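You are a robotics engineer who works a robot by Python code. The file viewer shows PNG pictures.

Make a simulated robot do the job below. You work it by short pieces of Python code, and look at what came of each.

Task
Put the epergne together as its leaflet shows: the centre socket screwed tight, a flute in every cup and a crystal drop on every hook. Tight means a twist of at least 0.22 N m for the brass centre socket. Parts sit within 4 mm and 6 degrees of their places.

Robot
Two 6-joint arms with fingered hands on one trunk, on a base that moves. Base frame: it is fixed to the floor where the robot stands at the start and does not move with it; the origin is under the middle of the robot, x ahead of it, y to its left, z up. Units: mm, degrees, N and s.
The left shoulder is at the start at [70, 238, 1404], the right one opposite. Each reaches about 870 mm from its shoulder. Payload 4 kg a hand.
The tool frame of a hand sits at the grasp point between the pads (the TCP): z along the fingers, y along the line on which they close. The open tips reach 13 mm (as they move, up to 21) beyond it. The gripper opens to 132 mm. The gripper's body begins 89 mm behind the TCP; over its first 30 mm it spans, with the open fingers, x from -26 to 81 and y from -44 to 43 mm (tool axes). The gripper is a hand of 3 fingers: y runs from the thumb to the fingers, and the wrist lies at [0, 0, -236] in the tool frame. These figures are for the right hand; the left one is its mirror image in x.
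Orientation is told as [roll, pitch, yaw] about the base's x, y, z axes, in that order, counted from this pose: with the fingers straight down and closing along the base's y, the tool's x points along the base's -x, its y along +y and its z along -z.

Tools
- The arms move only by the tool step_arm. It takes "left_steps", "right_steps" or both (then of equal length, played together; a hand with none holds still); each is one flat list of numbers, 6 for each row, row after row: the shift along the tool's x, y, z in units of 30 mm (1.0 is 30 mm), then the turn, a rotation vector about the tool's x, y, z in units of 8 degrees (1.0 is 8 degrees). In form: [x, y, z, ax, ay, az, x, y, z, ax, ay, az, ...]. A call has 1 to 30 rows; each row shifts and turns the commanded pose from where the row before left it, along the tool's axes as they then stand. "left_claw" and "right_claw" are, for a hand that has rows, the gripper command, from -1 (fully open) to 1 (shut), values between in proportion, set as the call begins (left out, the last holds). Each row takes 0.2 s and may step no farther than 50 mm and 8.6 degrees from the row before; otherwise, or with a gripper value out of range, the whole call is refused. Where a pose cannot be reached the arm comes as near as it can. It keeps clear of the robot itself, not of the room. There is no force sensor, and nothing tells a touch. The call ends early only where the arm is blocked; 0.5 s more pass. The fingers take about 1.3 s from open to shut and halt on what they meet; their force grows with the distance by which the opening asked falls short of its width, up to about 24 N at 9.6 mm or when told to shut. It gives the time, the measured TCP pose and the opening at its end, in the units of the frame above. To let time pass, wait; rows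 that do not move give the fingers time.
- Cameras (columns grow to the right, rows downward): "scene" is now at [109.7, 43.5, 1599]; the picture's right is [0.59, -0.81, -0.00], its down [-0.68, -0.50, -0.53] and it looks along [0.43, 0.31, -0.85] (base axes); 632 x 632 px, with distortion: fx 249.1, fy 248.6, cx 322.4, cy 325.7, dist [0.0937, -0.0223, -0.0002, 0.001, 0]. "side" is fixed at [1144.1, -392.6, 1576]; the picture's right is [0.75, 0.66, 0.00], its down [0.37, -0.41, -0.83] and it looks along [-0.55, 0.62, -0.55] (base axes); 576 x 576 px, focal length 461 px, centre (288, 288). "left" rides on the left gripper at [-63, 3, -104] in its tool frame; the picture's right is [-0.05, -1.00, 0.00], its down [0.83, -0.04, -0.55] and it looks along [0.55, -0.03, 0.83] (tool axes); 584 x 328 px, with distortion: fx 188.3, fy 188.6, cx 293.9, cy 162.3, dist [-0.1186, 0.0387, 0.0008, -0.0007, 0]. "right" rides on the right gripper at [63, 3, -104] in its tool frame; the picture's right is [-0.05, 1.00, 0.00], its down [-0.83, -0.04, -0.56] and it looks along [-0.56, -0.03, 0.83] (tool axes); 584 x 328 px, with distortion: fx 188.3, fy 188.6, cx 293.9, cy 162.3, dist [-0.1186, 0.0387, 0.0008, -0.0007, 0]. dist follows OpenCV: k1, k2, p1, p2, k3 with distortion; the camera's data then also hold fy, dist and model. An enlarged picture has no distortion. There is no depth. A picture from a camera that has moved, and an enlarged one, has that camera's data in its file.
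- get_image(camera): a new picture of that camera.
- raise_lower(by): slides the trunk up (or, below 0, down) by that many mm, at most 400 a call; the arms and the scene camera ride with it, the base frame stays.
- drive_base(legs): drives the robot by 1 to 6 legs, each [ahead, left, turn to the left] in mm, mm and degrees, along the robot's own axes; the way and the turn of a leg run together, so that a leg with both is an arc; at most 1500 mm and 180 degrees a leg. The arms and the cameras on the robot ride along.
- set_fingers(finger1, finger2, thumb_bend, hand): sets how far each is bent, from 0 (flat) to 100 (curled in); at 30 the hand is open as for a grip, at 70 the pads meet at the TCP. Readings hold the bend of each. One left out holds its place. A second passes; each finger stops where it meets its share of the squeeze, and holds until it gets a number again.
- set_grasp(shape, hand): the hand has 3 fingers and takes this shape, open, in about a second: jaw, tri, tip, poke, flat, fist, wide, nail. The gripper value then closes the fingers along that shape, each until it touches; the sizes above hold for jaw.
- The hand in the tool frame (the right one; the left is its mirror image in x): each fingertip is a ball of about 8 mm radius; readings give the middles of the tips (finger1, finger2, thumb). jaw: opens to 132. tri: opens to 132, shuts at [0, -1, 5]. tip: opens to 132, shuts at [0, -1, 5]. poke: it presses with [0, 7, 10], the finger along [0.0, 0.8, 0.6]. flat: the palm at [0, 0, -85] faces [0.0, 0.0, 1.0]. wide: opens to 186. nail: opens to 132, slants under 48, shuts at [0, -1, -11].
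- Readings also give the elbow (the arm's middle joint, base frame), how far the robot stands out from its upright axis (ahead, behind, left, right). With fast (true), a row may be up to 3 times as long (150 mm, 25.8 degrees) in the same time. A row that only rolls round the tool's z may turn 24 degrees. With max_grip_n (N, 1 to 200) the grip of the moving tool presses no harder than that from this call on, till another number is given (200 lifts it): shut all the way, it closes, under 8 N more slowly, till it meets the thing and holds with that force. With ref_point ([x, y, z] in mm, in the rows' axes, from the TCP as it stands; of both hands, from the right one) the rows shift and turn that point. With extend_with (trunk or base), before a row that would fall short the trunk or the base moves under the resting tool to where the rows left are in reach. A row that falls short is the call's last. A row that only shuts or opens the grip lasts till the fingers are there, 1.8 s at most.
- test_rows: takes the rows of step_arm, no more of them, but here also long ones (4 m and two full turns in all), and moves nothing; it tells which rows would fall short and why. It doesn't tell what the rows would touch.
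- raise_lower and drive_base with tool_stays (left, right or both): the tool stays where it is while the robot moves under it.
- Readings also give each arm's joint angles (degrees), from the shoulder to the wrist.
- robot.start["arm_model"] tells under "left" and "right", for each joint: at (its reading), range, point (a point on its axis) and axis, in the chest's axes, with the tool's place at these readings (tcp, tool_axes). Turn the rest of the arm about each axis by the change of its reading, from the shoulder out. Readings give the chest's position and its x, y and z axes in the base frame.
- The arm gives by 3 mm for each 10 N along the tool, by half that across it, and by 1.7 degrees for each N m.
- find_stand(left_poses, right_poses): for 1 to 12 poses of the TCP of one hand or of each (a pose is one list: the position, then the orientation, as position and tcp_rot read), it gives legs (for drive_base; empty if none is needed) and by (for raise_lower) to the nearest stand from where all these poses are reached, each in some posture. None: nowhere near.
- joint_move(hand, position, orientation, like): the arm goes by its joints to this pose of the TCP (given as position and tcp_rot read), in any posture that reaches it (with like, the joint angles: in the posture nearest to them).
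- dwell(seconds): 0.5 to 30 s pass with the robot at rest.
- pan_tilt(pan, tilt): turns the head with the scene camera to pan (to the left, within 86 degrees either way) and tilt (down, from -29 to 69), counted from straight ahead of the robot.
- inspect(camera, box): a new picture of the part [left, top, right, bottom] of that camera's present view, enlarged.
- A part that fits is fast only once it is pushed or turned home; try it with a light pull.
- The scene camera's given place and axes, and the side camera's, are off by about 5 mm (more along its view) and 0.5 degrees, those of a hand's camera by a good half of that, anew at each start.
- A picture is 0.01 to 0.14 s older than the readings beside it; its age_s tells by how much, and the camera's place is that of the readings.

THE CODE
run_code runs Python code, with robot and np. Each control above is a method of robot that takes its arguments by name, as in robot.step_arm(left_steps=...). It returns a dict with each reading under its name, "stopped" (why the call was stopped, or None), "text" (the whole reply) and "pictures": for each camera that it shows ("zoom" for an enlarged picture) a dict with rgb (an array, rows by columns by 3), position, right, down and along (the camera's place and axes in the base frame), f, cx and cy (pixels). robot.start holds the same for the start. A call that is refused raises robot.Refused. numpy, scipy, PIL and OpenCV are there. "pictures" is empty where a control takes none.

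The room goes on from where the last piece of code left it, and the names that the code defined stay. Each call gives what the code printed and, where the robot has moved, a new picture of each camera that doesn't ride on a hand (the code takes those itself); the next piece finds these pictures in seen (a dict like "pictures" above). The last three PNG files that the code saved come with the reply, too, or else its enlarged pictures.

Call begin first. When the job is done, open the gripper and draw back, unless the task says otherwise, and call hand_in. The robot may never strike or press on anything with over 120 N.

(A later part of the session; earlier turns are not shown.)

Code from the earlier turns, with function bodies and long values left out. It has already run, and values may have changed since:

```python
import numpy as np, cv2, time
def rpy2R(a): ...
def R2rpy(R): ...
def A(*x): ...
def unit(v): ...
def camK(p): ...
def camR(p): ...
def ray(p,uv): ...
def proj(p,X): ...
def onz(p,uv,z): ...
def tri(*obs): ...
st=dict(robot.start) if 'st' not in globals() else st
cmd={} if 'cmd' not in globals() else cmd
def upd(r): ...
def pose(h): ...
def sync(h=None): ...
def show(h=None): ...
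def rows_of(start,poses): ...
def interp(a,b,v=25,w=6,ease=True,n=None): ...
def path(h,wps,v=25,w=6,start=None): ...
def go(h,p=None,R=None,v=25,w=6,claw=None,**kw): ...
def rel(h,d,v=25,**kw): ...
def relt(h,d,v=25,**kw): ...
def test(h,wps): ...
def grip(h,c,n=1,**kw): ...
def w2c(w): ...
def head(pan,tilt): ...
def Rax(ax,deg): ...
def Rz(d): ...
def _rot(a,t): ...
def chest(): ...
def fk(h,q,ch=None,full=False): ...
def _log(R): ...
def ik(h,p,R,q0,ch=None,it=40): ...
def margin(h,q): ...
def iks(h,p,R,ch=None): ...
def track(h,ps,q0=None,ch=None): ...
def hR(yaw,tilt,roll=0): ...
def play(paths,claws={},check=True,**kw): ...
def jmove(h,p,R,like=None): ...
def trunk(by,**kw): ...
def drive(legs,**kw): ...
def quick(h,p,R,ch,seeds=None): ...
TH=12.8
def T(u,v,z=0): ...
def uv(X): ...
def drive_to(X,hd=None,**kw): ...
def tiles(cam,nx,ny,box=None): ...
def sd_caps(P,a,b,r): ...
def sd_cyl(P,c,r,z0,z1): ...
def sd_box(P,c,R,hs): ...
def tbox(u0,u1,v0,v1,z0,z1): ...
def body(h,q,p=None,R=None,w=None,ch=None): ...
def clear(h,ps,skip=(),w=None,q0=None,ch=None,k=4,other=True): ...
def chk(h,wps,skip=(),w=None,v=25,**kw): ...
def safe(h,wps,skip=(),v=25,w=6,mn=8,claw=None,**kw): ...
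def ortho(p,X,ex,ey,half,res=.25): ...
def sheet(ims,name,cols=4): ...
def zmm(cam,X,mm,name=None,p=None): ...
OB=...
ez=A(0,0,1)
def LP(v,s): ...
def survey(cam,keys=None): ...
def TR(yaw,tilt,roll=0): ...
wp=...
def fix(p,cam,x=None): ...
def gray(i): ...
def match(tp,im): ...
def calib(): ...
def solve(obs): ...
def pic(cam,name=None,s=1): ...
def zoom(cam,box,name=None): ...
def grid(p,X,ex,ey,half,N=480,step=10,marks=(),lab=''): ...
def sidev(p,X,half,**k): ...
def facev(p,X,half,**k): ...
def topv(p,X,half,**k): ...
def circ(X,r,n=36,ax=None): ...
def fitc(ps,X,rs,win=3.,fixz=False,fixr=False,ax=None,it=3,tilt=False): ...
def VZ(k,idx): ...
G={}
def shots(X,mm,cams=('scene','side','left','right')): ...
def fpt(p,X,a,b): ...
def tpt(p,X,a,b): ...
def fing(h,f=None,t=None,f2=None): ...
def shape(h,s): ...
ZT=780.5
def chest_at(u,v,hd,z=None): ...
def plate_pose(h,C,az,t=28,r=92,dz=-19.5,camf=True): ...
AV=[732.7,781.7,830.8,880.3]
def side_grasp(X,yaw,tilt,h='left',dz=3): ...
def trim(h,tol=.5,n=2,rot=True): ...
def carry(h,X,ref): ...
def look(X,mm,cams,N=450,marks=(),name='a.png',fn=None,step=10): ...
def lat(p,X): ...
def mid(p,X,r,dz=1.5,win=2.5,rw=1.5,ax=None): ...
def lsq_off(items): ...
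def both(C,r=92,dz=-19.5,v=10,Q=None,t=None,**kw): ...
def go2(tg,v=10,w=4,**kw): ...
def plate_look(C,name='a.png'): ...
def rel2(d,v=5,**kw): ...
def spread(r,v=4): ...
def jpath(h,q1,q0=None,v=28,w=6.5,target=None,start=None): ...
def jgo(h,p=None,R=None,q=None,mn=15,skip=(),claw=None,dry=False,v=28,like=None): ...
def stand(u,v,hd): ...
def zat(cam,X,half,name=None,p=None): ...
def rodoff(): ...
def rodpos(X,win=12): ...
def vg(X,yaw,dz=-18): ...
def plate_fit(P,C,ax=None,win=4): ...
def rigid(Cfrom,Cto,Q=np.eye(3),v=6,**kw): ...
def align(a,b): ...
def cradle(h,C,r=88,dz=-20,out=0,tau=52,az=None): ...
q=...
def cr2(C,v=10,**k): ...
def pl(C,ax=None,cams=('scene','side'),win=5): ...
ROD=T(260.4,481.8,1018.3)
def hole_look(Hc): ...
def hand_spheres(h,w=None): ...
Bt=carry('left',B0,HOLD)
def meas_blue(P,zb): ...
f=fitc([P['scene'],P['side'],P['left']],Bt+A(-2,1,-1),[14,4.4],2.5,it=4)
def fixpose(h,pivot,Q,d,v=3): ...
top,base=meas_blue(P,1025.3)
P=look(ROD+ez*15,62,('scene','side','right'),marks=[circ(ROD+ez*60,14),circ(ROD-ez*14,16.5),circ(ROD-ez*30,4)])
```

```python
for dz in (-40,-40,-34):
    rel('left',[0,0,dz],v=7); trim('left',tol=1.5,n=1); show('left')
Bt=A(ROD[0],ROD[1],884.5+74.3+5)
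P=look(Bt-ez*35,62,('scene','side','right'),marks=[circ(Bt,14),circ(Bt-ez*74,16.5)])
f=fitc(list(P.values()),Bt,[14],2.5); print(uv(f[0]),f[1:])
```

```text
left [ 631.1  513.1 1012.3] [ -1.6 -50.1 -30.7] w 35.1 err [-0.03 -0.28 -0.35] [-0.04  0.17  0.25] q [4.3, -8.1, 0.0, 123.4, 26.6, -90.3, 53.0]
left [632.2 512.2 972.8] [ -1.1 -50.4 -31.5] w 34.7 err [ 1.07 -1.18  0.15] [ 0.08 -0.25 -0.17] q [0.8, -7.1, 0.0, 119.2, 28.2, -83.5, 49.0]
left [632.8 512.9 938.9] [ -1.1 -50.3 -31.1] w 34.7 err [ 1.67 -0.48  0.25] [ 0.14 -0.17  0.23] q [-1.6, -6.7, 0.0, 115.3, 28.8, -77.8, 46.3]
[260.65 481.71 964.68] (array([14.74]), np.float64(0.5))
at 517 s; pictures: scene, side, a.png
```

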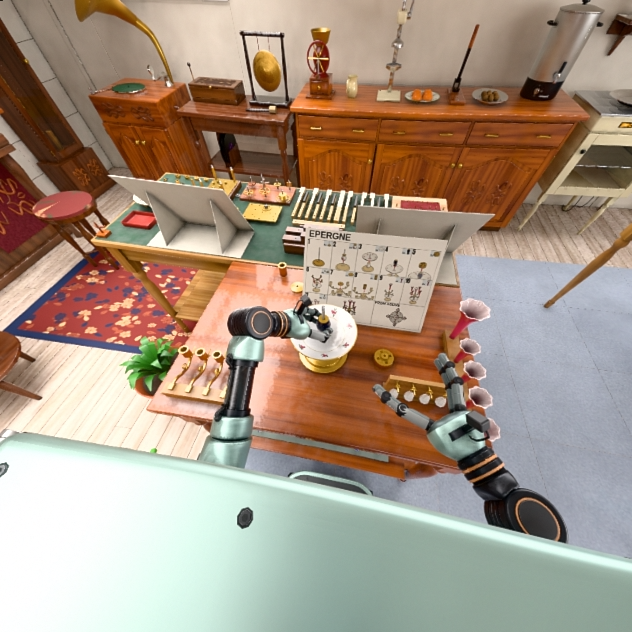

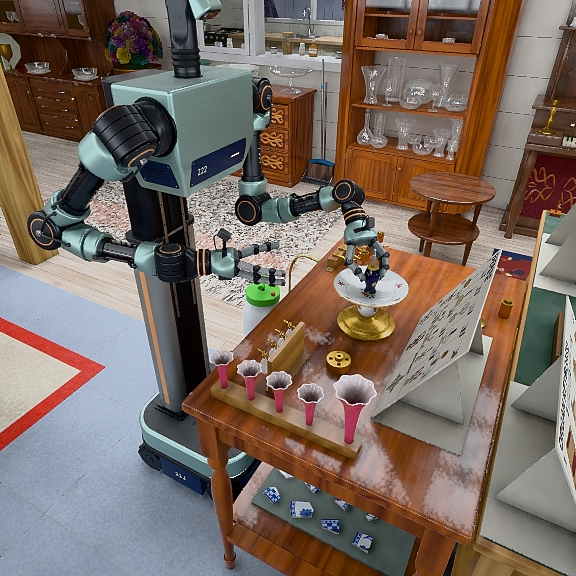

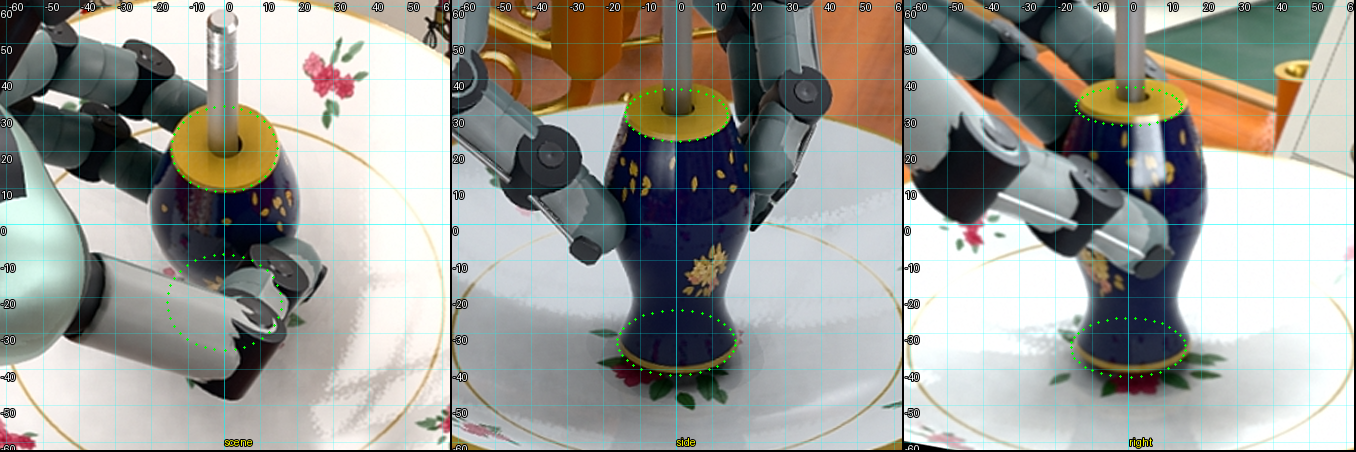

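```python
rel('left',[0,0,-6],v=2); grip('left',w2c(62),n=4); relt('left',[0,0,-70],v=12)
OB['blue']=('cyl',ROD,21,884,959); OB.pop('plate2'); OB['plate']=('cyl',ROD,100,885,911)
Bt=A(ROD[0],ROD[1],959); P=look(Bt-ez*35,62,('scene','side','right','left'),marks=[circ(Bt,14),circ(Bt-ez*74,16.5)])
f=fitc(list(P.values()),Bt,[14],2); print(uv(f[0]),f[1:])
H0=G['hub'][0].copy()
for (v_,zc) in [(100,1420),(100,1484)]:
    ch=chest_at(-265,v_,0,zc); p,R=A(H0[0],H0[1],797.5),TR(-90,0); qs=[q for q in iks('left',p,R,ch) if q[5]<0]; print(v_,zc,qs)
    if qs: print(clear('left',[(p,R)],skip=('hub',),w=76,q0=qs[0],ch=ch,other=False))
for v_ in (260,300):
  ch=chest_at(-265,v_,0,1484)
  for z in (1050,976): print(v_,z,[q.round() for q in iks('left',A(ROD[0],ROD[1],z),TR(-68,0),ch) if q[5]<0])
```

```text
[260.07 481.85 958.89] (array([14.54]), np.float64(0.51))
100 1420 [array([ 24.89,  -5.11,   0.  ,  49.95,  -4.73, -75.07,   3.38])]
[('table', (4, 'ftip', 0)), ('dropbase', (20, 'th', 0)), ('droprack', (24, 'th', 0)), ('drops', (38, 'th', 0))]
100 1484 []
260 1050 [array([  23.,   -2.,    0.,   88.,   -2., -111.,   22.])]
260 976 [array([ 21.,  -2.,   0.,  78.,  -2., -98.,  22.])]
300 1050 [array([  23.,   -9.,    0.,   87.,   -8., -110.,   22.])]
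300 976 [array([ 21.,  -7.,   0.,  77.,  -7., -98.,  24.])]
at 522 s; pictures: scene, side, a.png
```

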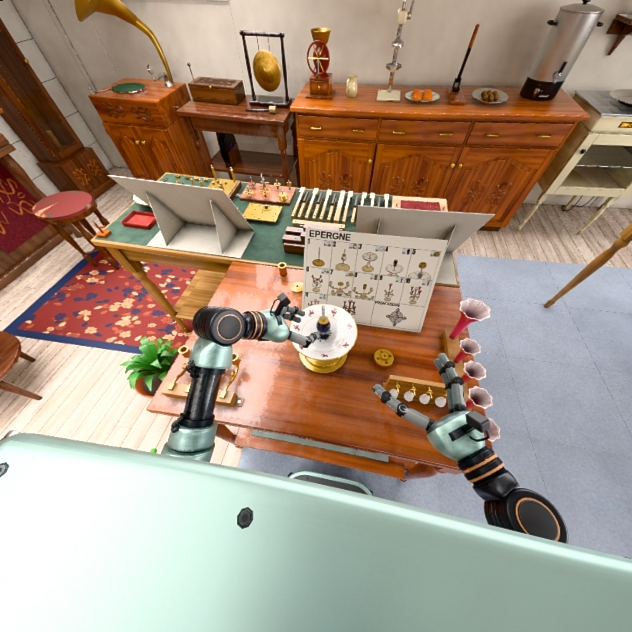

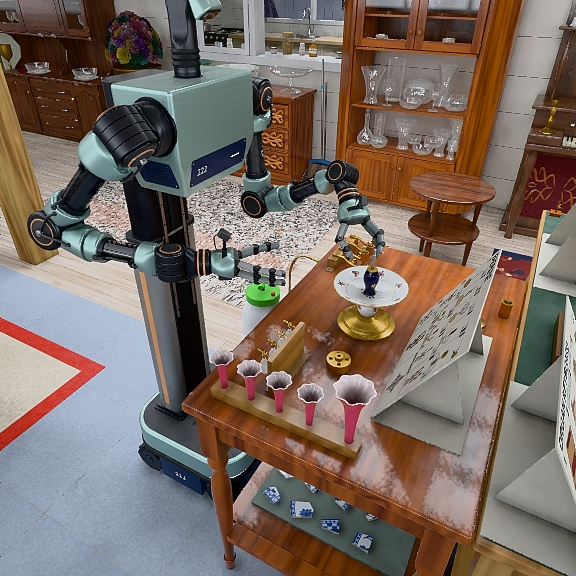

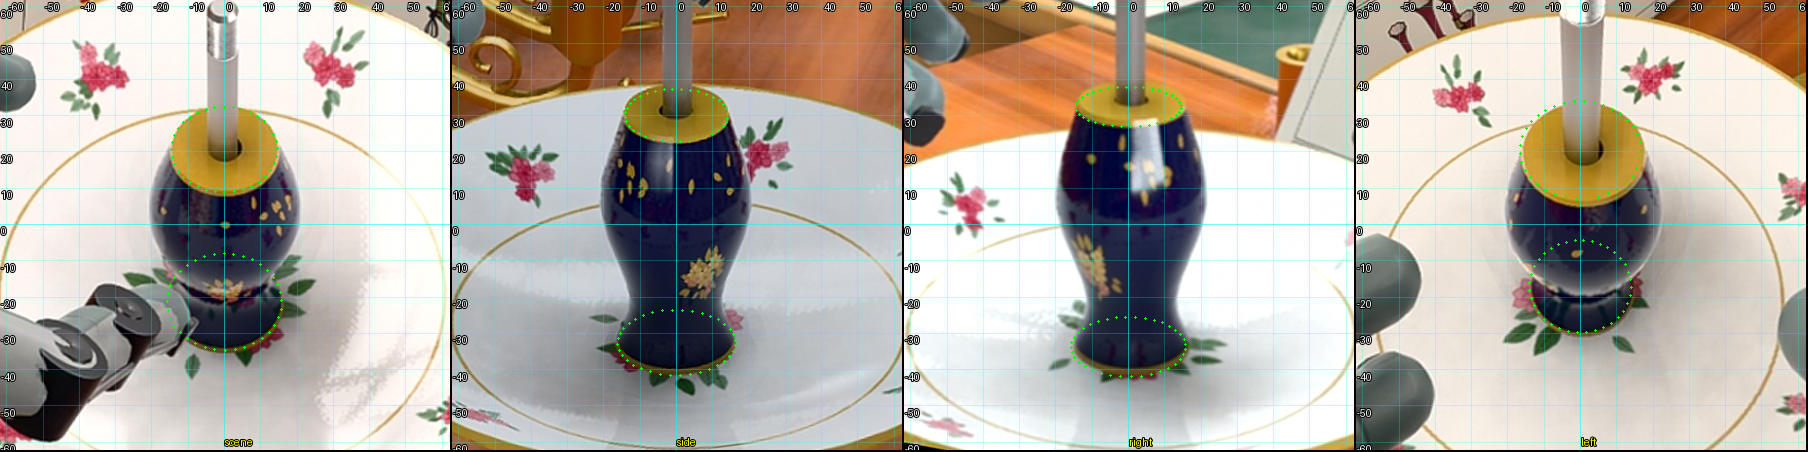

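```python
safe('left',[(T(250,690,1060),TR(-15,55,0))],mn=10)
QS=[15,40,0,115,30,-40,90]
jgo('right',q=QS,dry=True)
S0=G['socket'][0].copy(); K0=G['cap'][0].copy()
def pinch2(h,X,yaw,tilt,w):
    """thumb and lower finger level, their tips' middle at X"""
    s=1 if h=='left' else -1; R=TR(yaw,tilt,0 if h=='left' else 180); fl=A(s*12,w/2+8,5.3); th=A(0,-w/2-9,4); d=R@(fl-th)
    tn=Rz(TH+yaw)@A(0,1,0); tn*=np.sign(tn@d); R=align(d,tn)@R
    return np.array(X)-R@((fl+th)/2),R
for zc in (1200,1160):
    ch=chest_at(-255,396,0,zc)
    for nm,(p,R),w_ in [('socket',side_grasp(A(S0[0],S0[1],812),0,62),50),('cap',pinch2('left',A(K0[0],K0[1],789.5),-25,50,53),66),('cap2',pinch2('left',T(285,690,789.5),-25,50,53),66),('sock2',side_grasp(T(70,540,812),-60,62),50)]:
        qs=[q for q in iks('left',p,R,ch) if q[5]<0]; print(zc,nm,[q.round() for q in qs],clear('left',[(p,R)],skip=('socket',) if nm=='socket' else ('cap',),w=w_,q0=qs[0],ch=ch,other=False,k=3) if qs else None)
```

```text
right [ 15  40   0 115  30 -40  90] [ 399.16   52.26 1215.17] (np.float64(0.0), np.float64(5.2), np.float64(3.4)) [('bigflute', (110, 'ftip', 14)), ('flute0', (110, 'lump', 8)), ('drops', (113, 'lump', 9)), ('flute1', (120, 'lump', 11))]
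1200 socket [array([ 54.,   7.,   0.,  20.,  30., -14.,  62.])] [('table', (12, 'ftip', 0)), ('cap', (32, 'th', 0)), ('leafback', (74, 'th', 0))]
1200 cap [array([ 42.,   7.,   0.,  46.,  36., -47.,  38.])] [('table', (0, 'thtip', 0)), ('leafback', (3, 'thtip', 0)), ('socket', (26, 'f', 0))]
1200 cap2 [array([ -8.,  32.,   0., 109.,  46., -50.,  62.])] [('arm0cup', (-11, 'lump', 0)), ('arm1cup', (-3, 'lump', 0)), ('table', (0, 'thtip', 0))]
1200 sock2 [array([-40.,  39.,   0., 129.,  83., -41.,  24.])] [('table', (12, 'ftip', 0)), ('armrack', (43, 'lump', 0)), ('armtab', (56, 'lump', 0))]
1160 socket [array([ 48.,   7.,   0.,  38.,  17., -25.,  76.])] [('table', (12, 'ftip', 0)), ('arm0cup', (30, 'fore', 0)), ('cap', (32, 'th', 0))]
1160 cap [array([ 41.,   8.,   0.,  55.,  33., -53.,  43.])] [('table', (0, 'thtip', 0)), ('leafback', (3, 'thtip', 0)), ('arm0cup', (19, 'fore', 0))]
1160 cap2 [array([ -7.,  37.,   0., 114.,  46., -53.,  69.]), array([ -63.,  143.,    0.,  114.,  -45.,  -39., -117.])] [('arm0cup', (-11, 'lump', 0)), ('arm1cup', (-3, 'lump', 0)), ('table', (0, 'thtip', 0))]
1160 sock2 [array([-43.,  52.,   0., 136.,  83., -31.,  34.])] [('table', (12, 'ftip', 0)), ('armrack', (43, 'lump', 0)), ('armtab', (56, 'lump', 0))]
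at 524 s; pictures: scene, side
```

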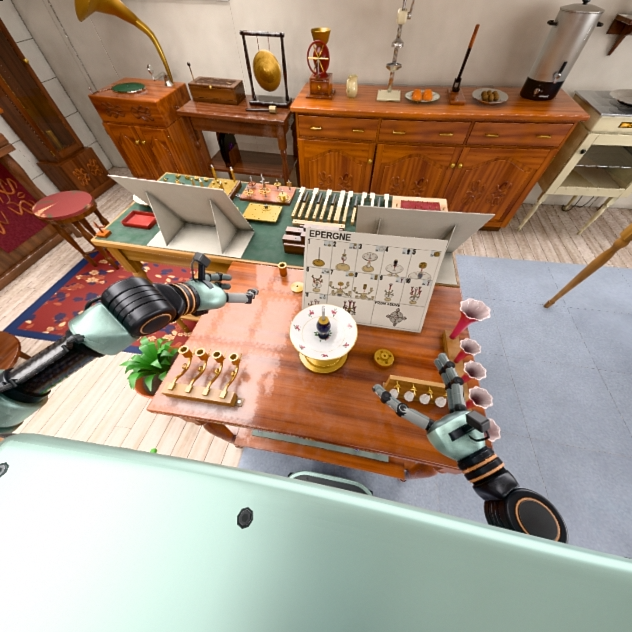

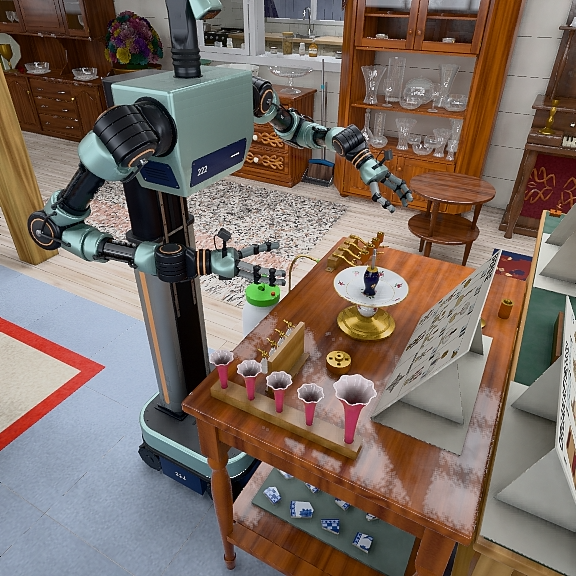

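```python
trunk(1420-st['chest position'][2])
jgo('left',T(230,600,1120),TR(-60,30,0),claw=w2c(78)); jgo('right',q=[-10,20,0,118,50,-40,60])
print(uv(cmd['left'][0]),uv(cmd['right'][0]))
stand(-270,95,0); show()
pH,RH=A(H0[0],H0[1],797.5),TR(-90,0); pH=pH-RH[:,1]*1.0
chk('left',[(pH+ez*130,RH),(pH,RH)],skip=('hub',),w=78);
```

```text
[ 230.  600. 1120.] [ 287.38  200.74 1105.01]
None [202.2, 25.4, 13.0]
stand [-270.19  100.76] 0.1999999999999993
left [ 645.7  325.4 1120.6] [  0.3 -29.9 -46.7] w 76.3 err [0. 0. 0.] [0. 0. 0.] q [15.9, 18.3, 0.0, 117.7, 46.9, -109.0, 53.6]
right [ 789.3  -50.2 1106.8] [  -0.4   71.2 -138.4] w 130.5 err [0. 0. 0.] [0. 0. 0.] q [-10.1, 21.0, 0.0, 118.3, 50.3, -39.7, 60.9]
left q [ 25.  -5.   0.  50.  -4. -75.   3.] err 0.2 margin 2.1 jump 8.2 [('table', (4, 'ftip', 15)), ('dropbase', (18, 'th', 15)), ('droprack', (22, 'th', 13)), ('drops', (36, 'th', 13))]
at 535 s; pictures: scene, side
```

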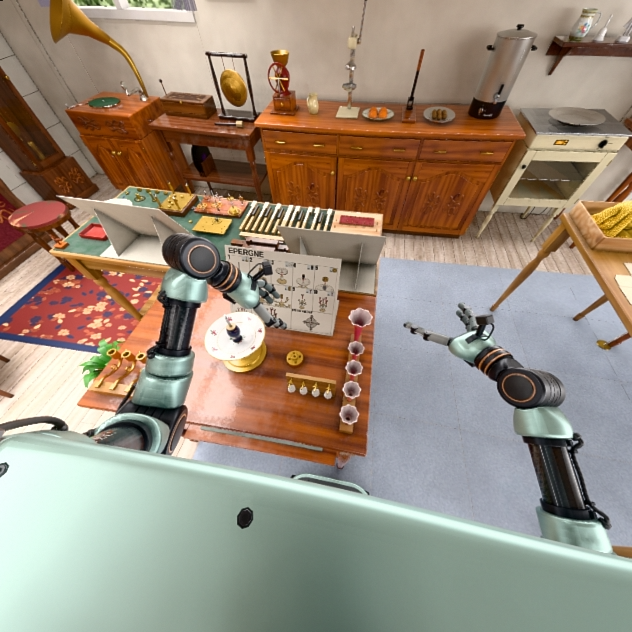

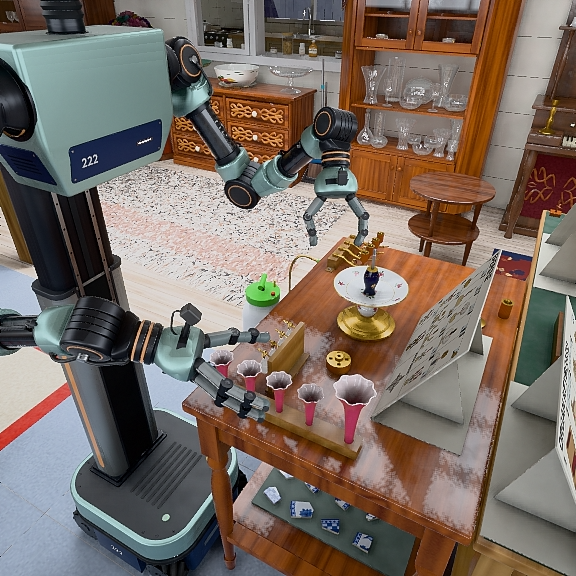

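```python
safe('left',[(pH+ez*130,RH),(pH+ez*40,RH)],mn=15); trim('left',n=1); show('left')
z=zmm('left',H0,45); f=fitc([z],H0,[29.9],2.5,fixz=True,fixr=True); print('seen off',f[0]-H0,f[2])
go('left',pH,v=10); trim('left',n=1); grip('left',1,n=1,max_grip_n=18); grip('left',1,n=3); show('left'); print(st['left_fingertips'])
HOLD=pose('left'); rel('left',[0,0,25],v=6); OB.pop('hub'); Ht=carry('left',H0,HOLD)
P=look(Ht,55,('scene','side','left'),marks=[circ(Ht,29.9),circ(Ht-ez*24,29.9)])
```

```text
left [677.6 325.2 839. ] [ -0.1   0.2 -77.2] w 76.3 err [-0.12 -0.31  1.5 ] [0.17 0.14 0.  ] q [21.5, -5.7, 0.0, 63.0, -5.6, -84.6, 2.7]
seen off [ 0.55  0.6  -0.  ] 1.0
left [676.3 324.6 797.8] [  0.    0.2 -77.2] w 52.3 err [-1.42 -0.91  0.3 ] [ 0.2   0.04 -0.  ] q [24.0, -5.1, 0.0, 51.6, -5.1, -75.6, 3.4]
[[-12.3, 34.6, 5.4], [11.5, 34.1, 4.9], [-0.4, -35.0, 4.5]]
at 545 s; pictures: scene, side, a.png
```

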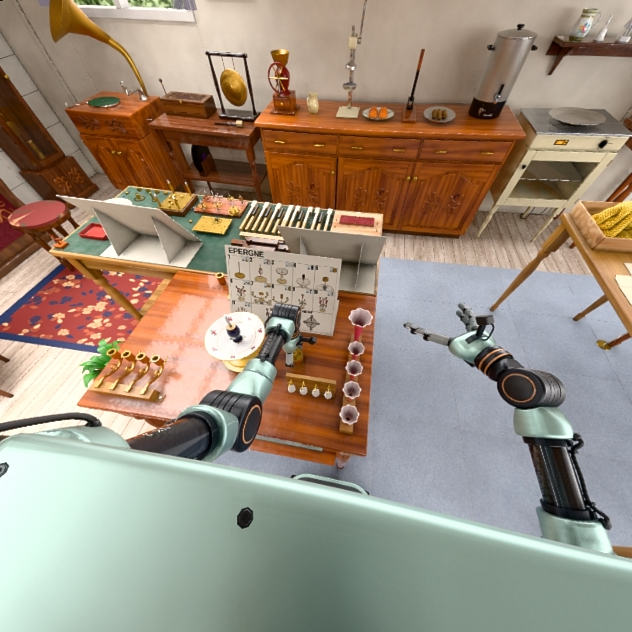

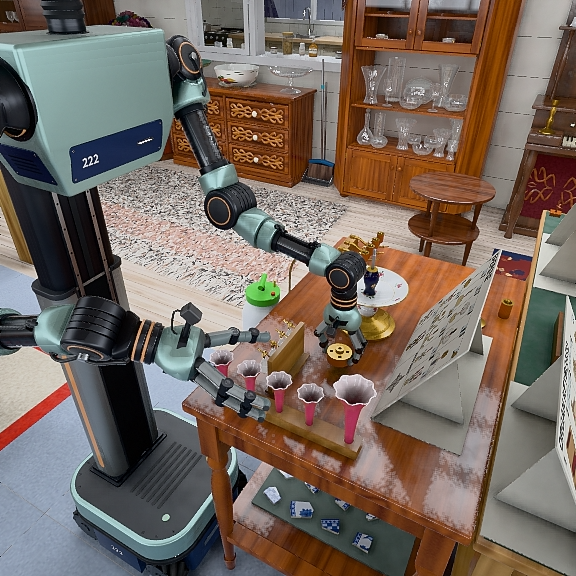

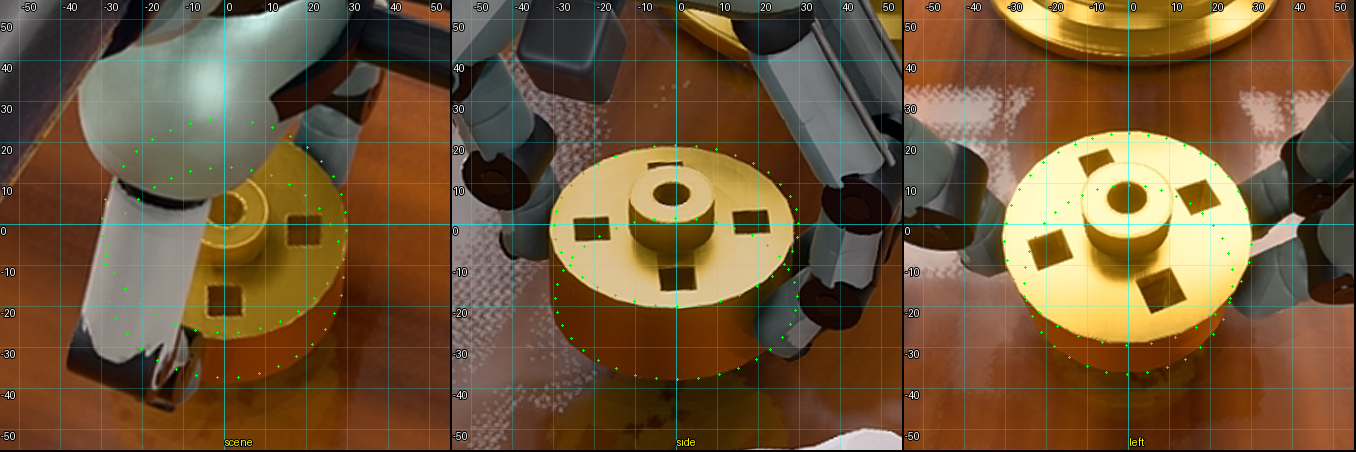

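```python
safe('left',[(A(pH[0],pH[1],990),None)],mn=10); trunk(64)
stand(-268,255,0); show()
jgo('right',T(140,250,1010),TR(58,88,180))
offH=HOLD[0]-A(H0[0],H0[1],ZT); Q=Rz(22)
safe('left',[(ROD+ez*14+Q@offH,Q@RH)],mn=8,v=12); trim('left',n=1); show('left')
Ht=carry('left',H0,HOLD); print(uv(Ht))
P=look(ROD+ez*20,50,('scene','side','right','left'),marks=[circ(Ht,29.9),circ(Ht-ez*24,29.9),circ(ROD,3),circ(ROD-ez*30,4)])
```

```text
None [173.8, 172.0, 13.0]
stand [-265.41  250.01] 0.1999999999999993
left [ 643.8  480.4 1052.2] [  0.1  -0.2 -76.9] w 52.3 err [0. 0. 0.] [0. 0. 0.] q [22.6, -7.2, 0.0, 88.7, -6.8, -111.1, 0.3]
right [ 756.5  105.8 1169.3] [  -0.2   71.2 -137.9] w 130.5 err [0. 0. 0.] [0. 0. 0.] q [-10.2, 21.0, 0.0, 118.4, 50.3, -39.6, 60.9]
left [ 632.3  512.1 1047.3] [  0.3   0.2 -55.1] w 52.3 err [-1.08 -0.47 -2.3 ] [ 0.34 -0.13  0.1 ] q [21.7, -2.1, 0.0, 89.8, -2.4, -111.2, 21.7]
[ 259.2   481.57 1053.69]
at 556 s; pictures: scene, side, a.png
```

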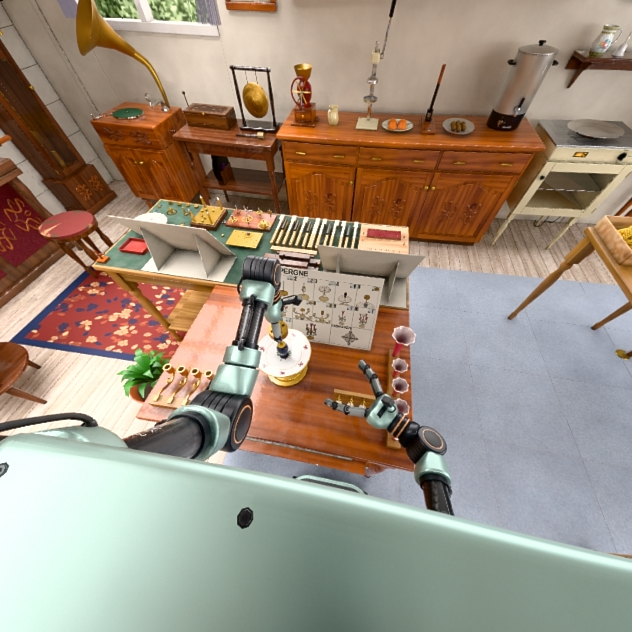

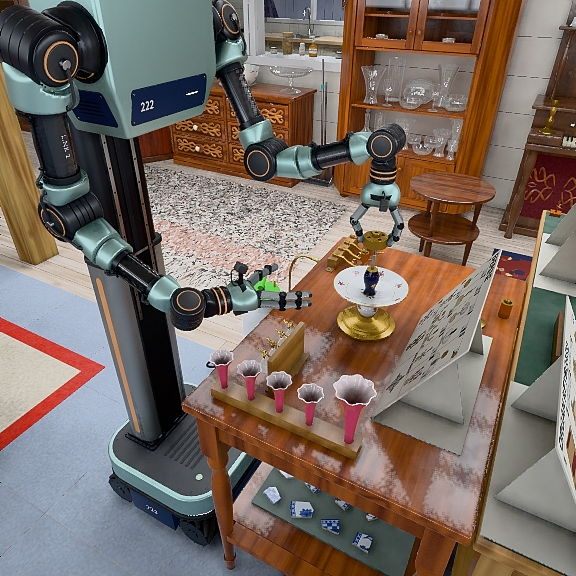

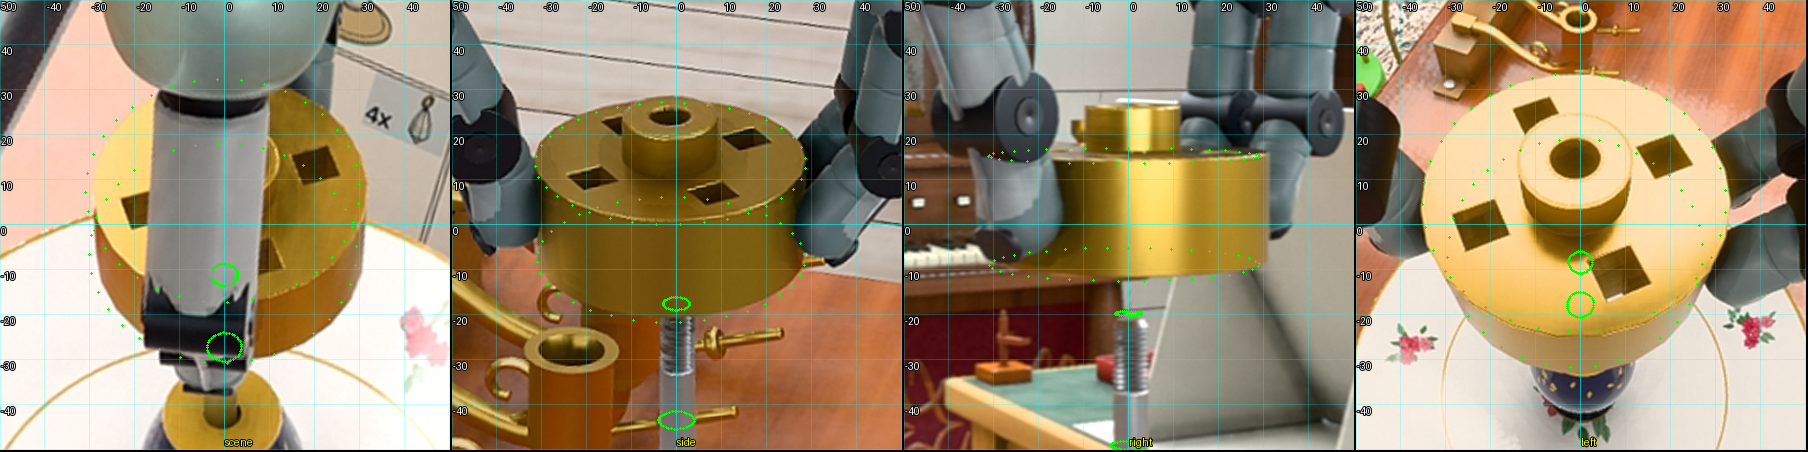

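```python
def offs(P,spec,verbose=True):
    """spec: cam -> (z of part, radius, z of rod); gives part minus rod"""
    it=[]
    for c,(zp,r,zr) in spec.items():
        p=P[c]; ro=mid(p,A(ROD[0],ROD[1],zr),4,2,win=2,rw=.4); t=mid(p,A(ROD[0],ROD[1],zp),r,1,win=3.5,rw=.6)
        it.append((lat(p,ROD),t[0]-ro[0]))
        if verbose: print(c,lat(p,ROD)[:2],[float(x) for x in ro],[float(x) for x in t])
    return lsq_off(it)
sp={'scene':(1044,30,965),'side':(1052,30,990),'right':(1061,10.5,990)}
d,e=offs(P,sp); print(d,e)
rel('left',-d-ez*5,v=2); show('left')
P=look(ROD+ez*10,55,('scene','side','right'),marks=[circ(ROD+ez*31,29.9),circ(ROD,3),circ(ROD-ez*30,4)])
sp={'scene':(1039,30,965),'side':(1047,30,990),'right':(1056,10.5,990)}
d,e=offs(P,sp); print(d,e)
```

```text
scene [ 0.66 -0.75] [-1.2, 3.9, 68.0, 64.0] [0.8, 29.8, 148.0, 95.0]
side [0.87 0.49] [0.15, 4.15, 127.0, 57.0] [-1.5, 29.4, 95.0, 169.0]
right [ 0.97 -0.26] [0.8, 4.25, 203.0, 13.0] [1.25, 10.9, 159.0, 77.0]
[-0.28 -2.89  0.  ] [-0.01 -0.01  0.02]
left [ 634.3  515.5 1043.4] [  0.3   0.2 -55.1] w 52.3 err [ 0.63  0.03 -1.2 ] [ 0.34 -0.13  0.1 ] q [21.8, -1.6, 0.0, 88.8, -1.9, -110.3, 21.7]
scene [ 0.66 -0.75] [-1.05, 4.05, 44.0, 69.0] [-1.6, 29.85, 272.0, 238.0]
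side [0.87 0.49] [0.1, 4.1, 127.0, 70.0] [3.25, 30.35, 95.0, 67.0]
right [ 0.97 -0.25] [0.25, 3.7, 198.0, 23.0] [0.5, 10.35, 181.0, 99.0]
[1.64 2.77 0.  ] [-0.45 -0.36  0.63]
at 558 s; pictures: scene, side, a.png
```

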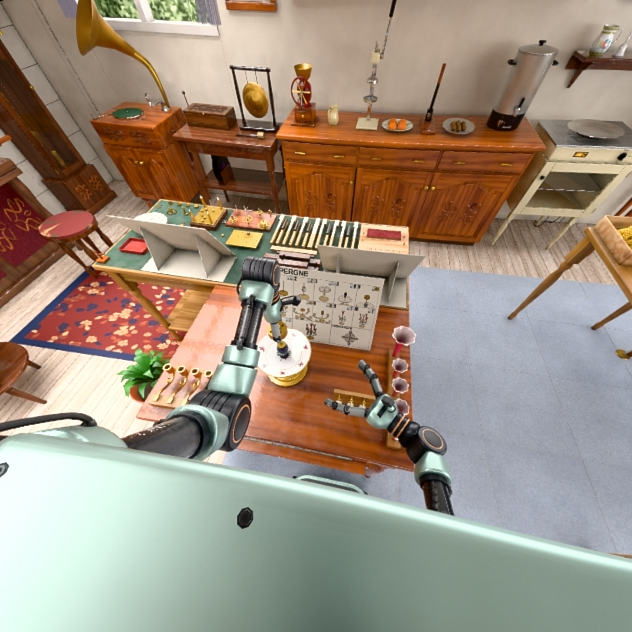

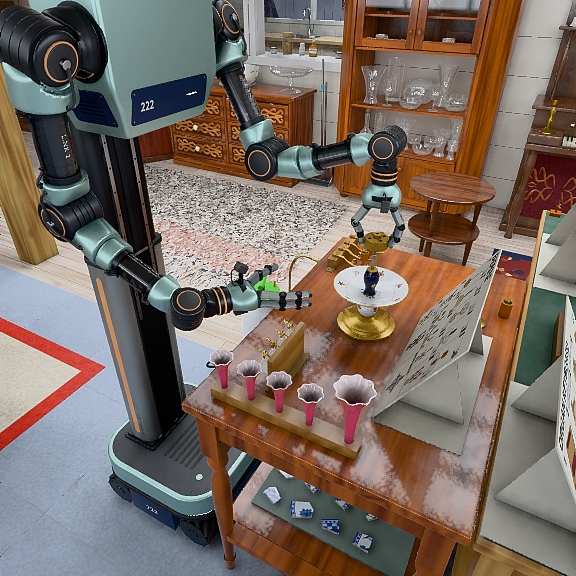

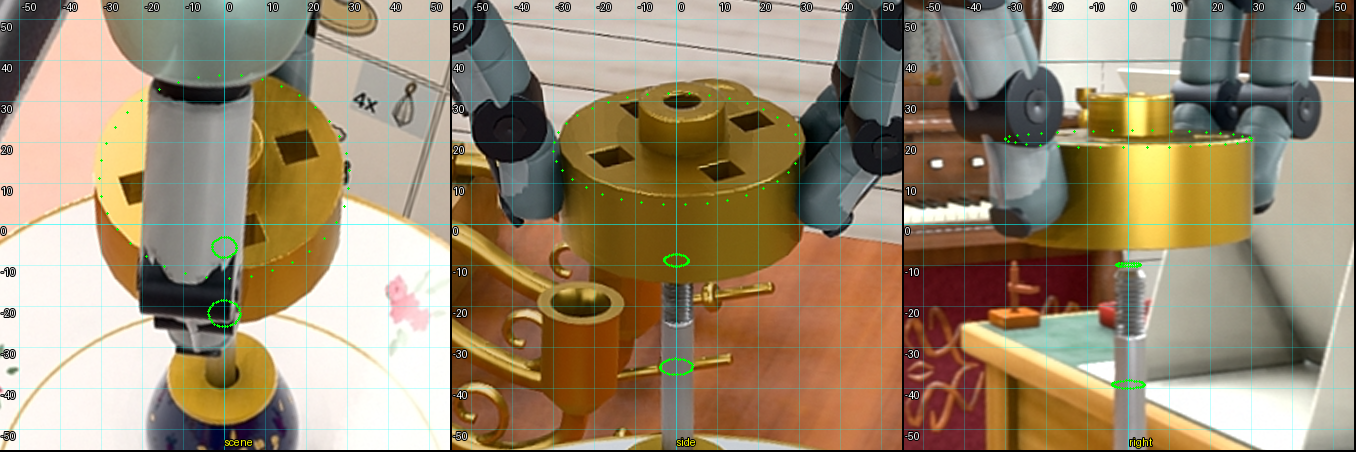

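```python
rel('left',[-.6,-1.2,-2],v=2); show('left')
P={c:zmm(c,ROD+ez*5,62) for c in ('scene','side','right')}
d,e=offs(P,{'scene':(1037,30,965),'side':(1055,10.5,990),'right':(1054,10.5,990)}); print(d,e)
if np.linalg.norm(d)<1.0:
    rel('left',[0,0,-16],v=2); show('left'); print(st['left_fingertips'])
P=look(ROD,55,('scene','side','right','left'),marks=[circ(ROD+ez*14,29.9),circ(ROD-ez*30,4)])
```

```text
left [ 632.3  513.5 1042.5] [  0.3   0.2 -55.1] w 52.3 err [-0.77 -0.77 -0.1 ] [ 0.34 -0.13  0.1 ] q [21.5, -1.8, 0.0, 88.9, -2.1, -110.2, 21.7]
scene [ 0.66 -0.75] [-1.35, 4.3, 63.0, 56.0] [-0.8, 30.0, 316.0, 258.0]
side [0.87 0.49] [0.05, 4.05, 110.0, 53.0] [0.7, 11.05, 39.0, 86.0]
right [ 0.97 -0.25] [0.3, 3.8, 197.0, 24.0] [0.25, 10.3, 104.0, 74.0]
[0.42 0.06 0.  ] [-0.32 -0.25  0.44]
left [ 633.1  514.9 1025.2] [  0.3   0.2 -55.1] w 52.3 err [ 0.03  0.63 -1.4 ] [ 0.34 -0.13  0.1 ] q [20.9, -1.7, 0.0, 86.8, -2.0, -107.4, 21.8]
[[-12.3, 34.6, 5.4], [11.5, 34.1, 4.9], [-0.4, -35.0, 4.5]]
at 561 s; pictures: scene, side, a.png
```

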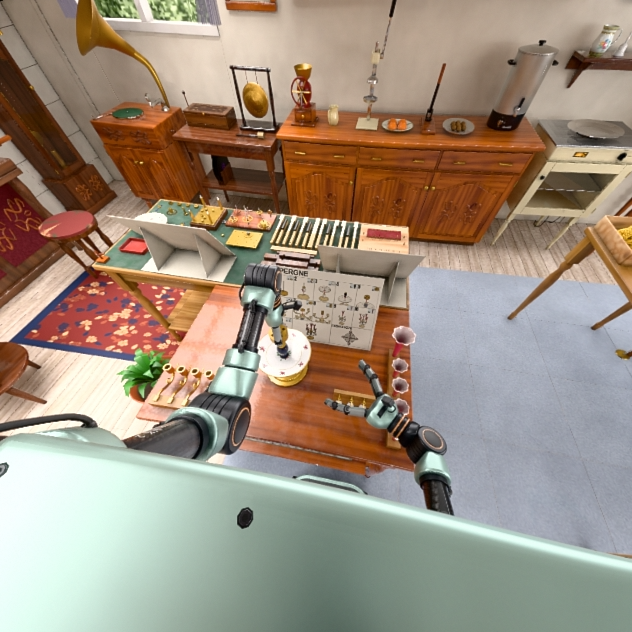

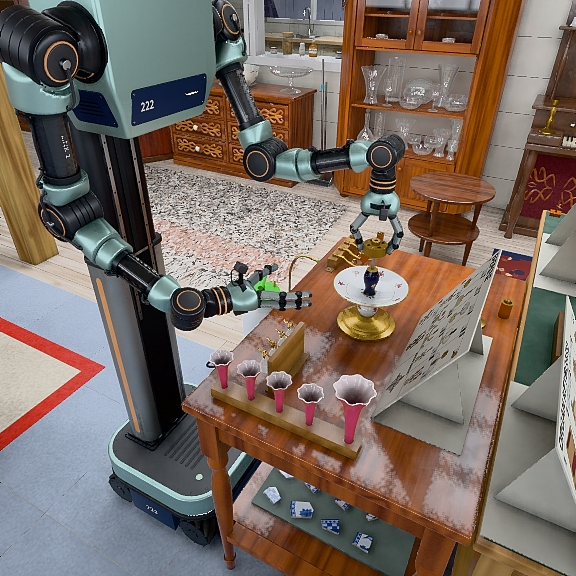

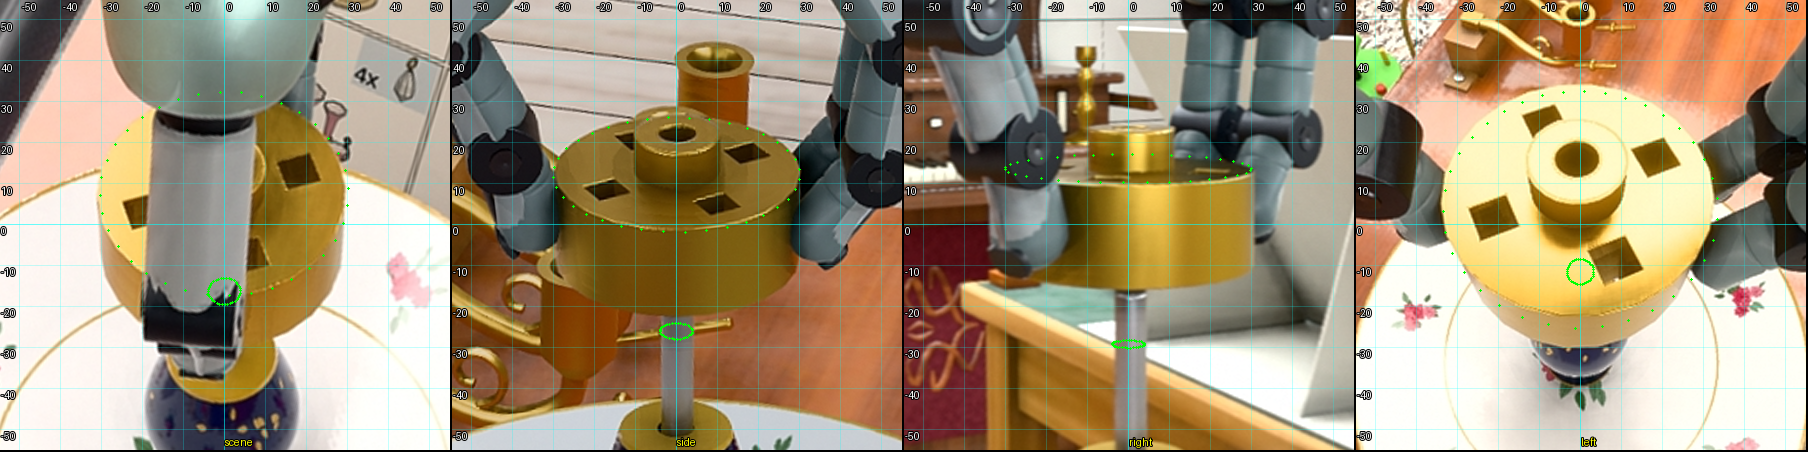

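```python
rel('left',[0,0,-44],v=6); rel('left',[0,0,-6],v=2); show('left'); grip('left',w2c(78),n=4); rel('left',[0,0,62],v=12)
HT=A(ROD[0],ROD[1],982.9); OB['hub']=('cyl',ROD,30,959,984)
P={c:zmm(c,HT,45) for c in ('scene','side','right','left')}
f=fitc(list(P.values()),HT,[29.9],2,fixr=True); print(uv(f[0]),f[1:])
def holes(HT,az): return [HT+Rz(TH+az+90*k)@A(19.4,0,0) for k in range(4)]
sheet([topv(p,f[0],36,N=450,lab=c,marks=holes(f[0],45)) for c,p in P.items()],'a.png',4)
```

```text
left [632.5 514.5 976.7] [  0.3   0.2 -55.1] w 52.2 err [-0.57  0.23  0.1 ] [ 0.34 -0.13  0.1 ] q [19.6, -1.5, 0.0, 79.7, -1.7, -99.0, 22.0]
[259.84 483.   983.35] (array([29.9]), np.float64(0.39))
at 567 s; pictures: scene, side, a.png
```

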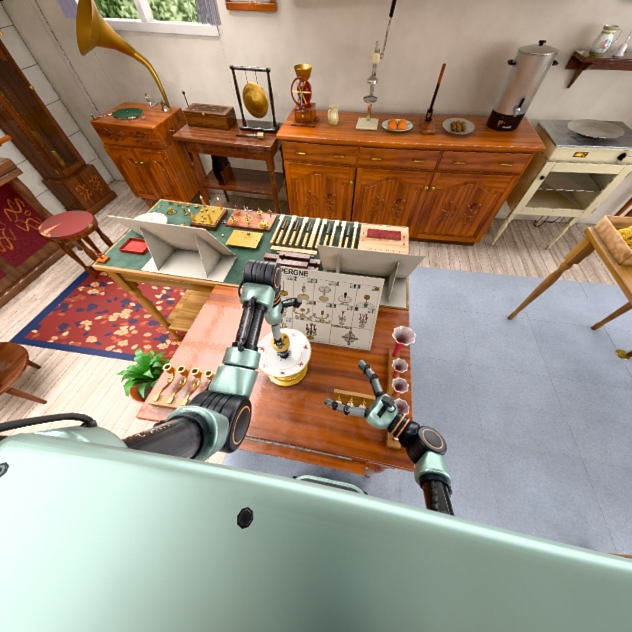

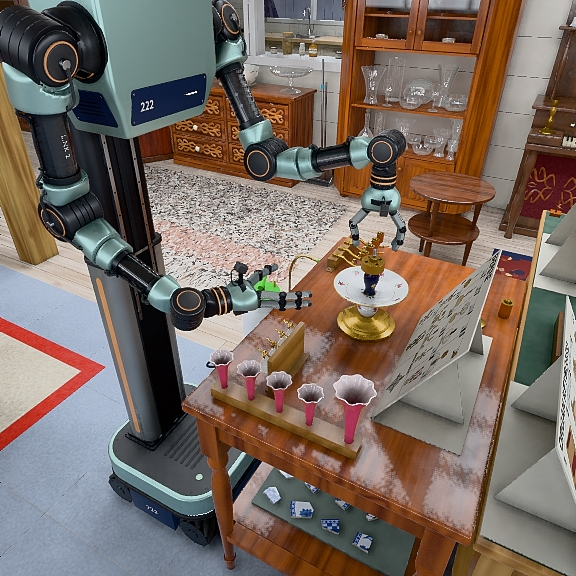

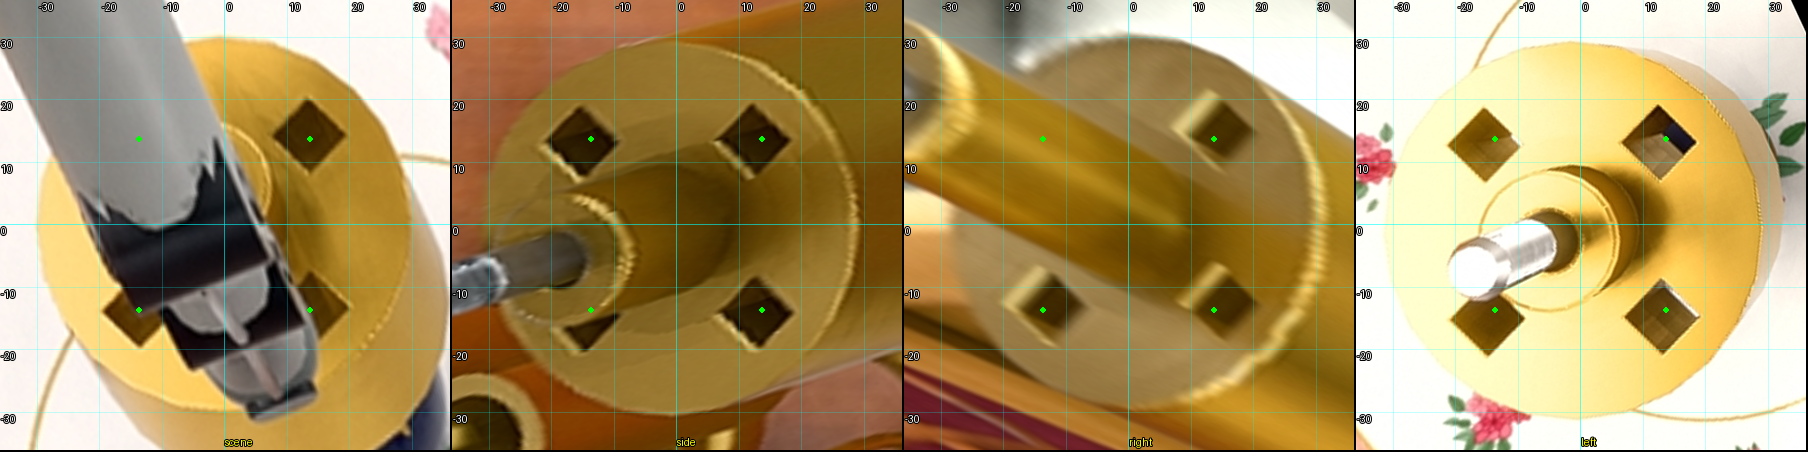

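```python
ROD=T(260.3,482.4,1018.3); HT=A(ROD[0],ROD[1],983.2)
safe('left',[(T(230,640,1040),TR(-90,0))],mn=5,skip=('rod',),claw=w2c(44))
jgo('right',T(110,300,990),TR(45,88,180),claw=w2c(100))
stand(-295,240,0)
def cup_pose(c,phi): 
    R=TR(phi-90,0); return np.array(c)-ez*8-R[:,1]*2.0,R
def cup_at(phi,dz=0,r=120.3): return A(HT[0],HT[1],1026.6+dz)+Rz(TH+phi)@A(r,0,0)
c0=T(155.7,AV[0],858.2); p,R=cup_pose(c0,0)
chk('left',[(p+ez*80,R),(p,R)],skip=('arm0',),w=44)
wp=[(p+ez*80,R),(p,R),(p+ez*190,R),cup_pose(cup_at(100,26,200),70),cup_pose(cup_at(135,26,150),135),cup_pose(cup_at(135,26),135),cup_pose(cup_at(135),135)]+[cup_pose(cup_at(a),a) for a in range(125,44,-10)]
ps=chk('left',wp,skip=('arm0',),w=24)
q=A(st['left_joint angles'])
for p_,R_ in wp: q,e=ik('left',p_,R_,track('left',interp(fk('left',q),(p_,R_)),q)[0]); print(uv(p_).round(),q.round(),round(e,1))
```

```text
Traceback (most recent call last):
  File "code100", line 4, in <module>
    jgo('right',T(110,300,990),TR(45,88,180),claw=w2c(100))
    ~~~^^^^^^^^^^^^^^^^^^^^^^^^^^^^^^^^^^^^^^^^^^^^^^^^^^^^
  File "code54", line 18, in jgo
    q=min(qs,key=lambda x:np.abs(x-(q0 if like is None else A(like))).sum()); tg=(np.array(p,float),R)
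ValueError: min() iterable argument is empty
at 569 s; pictures: scene, side
```

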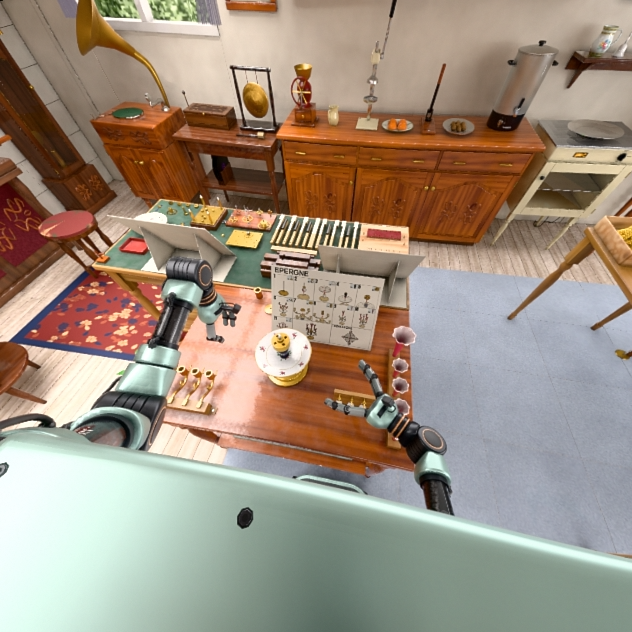

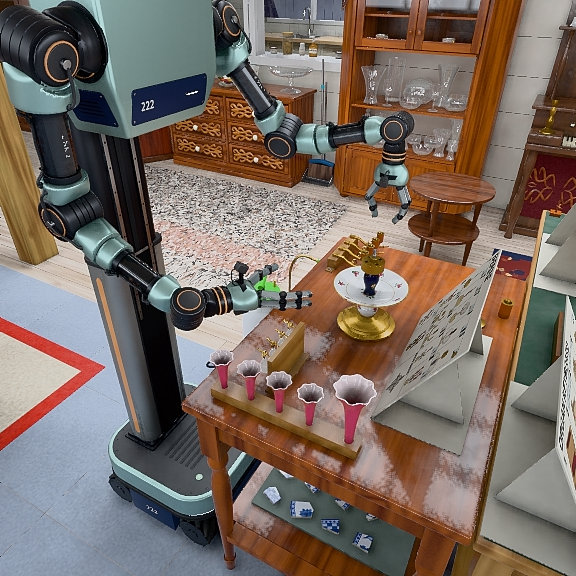

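```python
stand(-295,250,0)
safe('right',[(T(125,270,985),TR(60,88,180))],mn=15,claw=w2c(110))
def cup_pose(c,phi): 
    R=TR(phi-90,0); return np.array(c)-ez*8-R[:,1]*2.0,R
def cup_at(phi,dz=0,r=120.3): return A(HT[0],HT[1],1026.6+dz)+Rz(TH+phi)@A(r,0,0)
c0=T(155.7,AV[0],858.2); p,R=cup_pose(c0,0)
chk('left',[(p+ez*80,R),(p,R)],skip=('arm0',),w=44)
wp=[(p+ez*80,R),(p,R),(p+ez*190,R),cup_pose(cup_at(100,26,200),70),cup_pose(cup_at(135,26,150),135),cup_pose(cup_at(135,26),135),cup_pose(cup_at(135),135)]+[cup_pose(cup_at(a),a) for a in range(125,44,-20)]
ps=chk('left',wp,skip=('arm0',),w=24)
q=A(st['left_joint angles'])
for p_,R_ in wp: q,e=ik('left',p_,R_,track('left',interp(fk('left',q),(p_,R_)),q)[0]); print(uv(p_).round(),q.round(),round(e,1))
```

```text
None [143.6, 166.2, 13.3]
stand [-296.14  251.05] 0.5
left q [ 17.  26.   0.  50.  27. -70. -18.] err 0.2 margin 10.8 jump 6.0 [('arm1cup', (25, 'ftip', 12)), ('arm1h', (35, 'ftip', 12)), ('arm1s', (40, 'thtip', 12)), ('arm1b', (48, 'ftip', 12))]
left q [ 49.   7.   0.  39.   5. -88.  39.] err 0.2 margin 3.0 jump 7.1 [('arm1cup', (20, 'ftip', 13)), ('arm1h', (37, 'ftip', 12)), ('arm1s', (41, 'thtip', 12)), ('arm1b', (43, 'ftip', 12))]
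[154. 733. 930.] [ 10.  32.   0.  71.  32. -84. -10.] 0.2
[154. 733. 850.] [ 17.  26.   0.  50.  27. -70. -18.] 0.0
[ 154.  733. 1040.] [  9.  42.   0.  88.  42. -98.  -1.] 0.0
[ 225.  677. 1045.] [  24.   27.    0.   78.   25. -103.   64.] 0.0
[ 156.  587. 1045.] [   9.   20.    0.  103.   21. -111.  139.] 0.1
[ 177.  566. 1045.] [  13.   15.    0.   99.   15. -112.  137.] 0.2
[ 177.  566. 1019.] [  12.   14.    0.   96.   14. -108.  136.] 0.1
[ 192.  579. 1019.] [  15.   15.    0.   91.   15. -106.  125.] 0.1
[ 230.  597. 1019.] [  22.   15.    0.   81.   15. -103.  102.] 0.1
[ 271.  600. 1019.] [  31.   14.    0.   69.   12. -100.   80.] 0.1
[ 310.  590. 1019.] [ 39.  11.   0.  54.   8. -94.  58.] 0.1
[ 344.  566. 1019.] [ 49.   7.   0.  39.   5. -88.  39.] 0.2
at 572 s; pictures: scene, side
```

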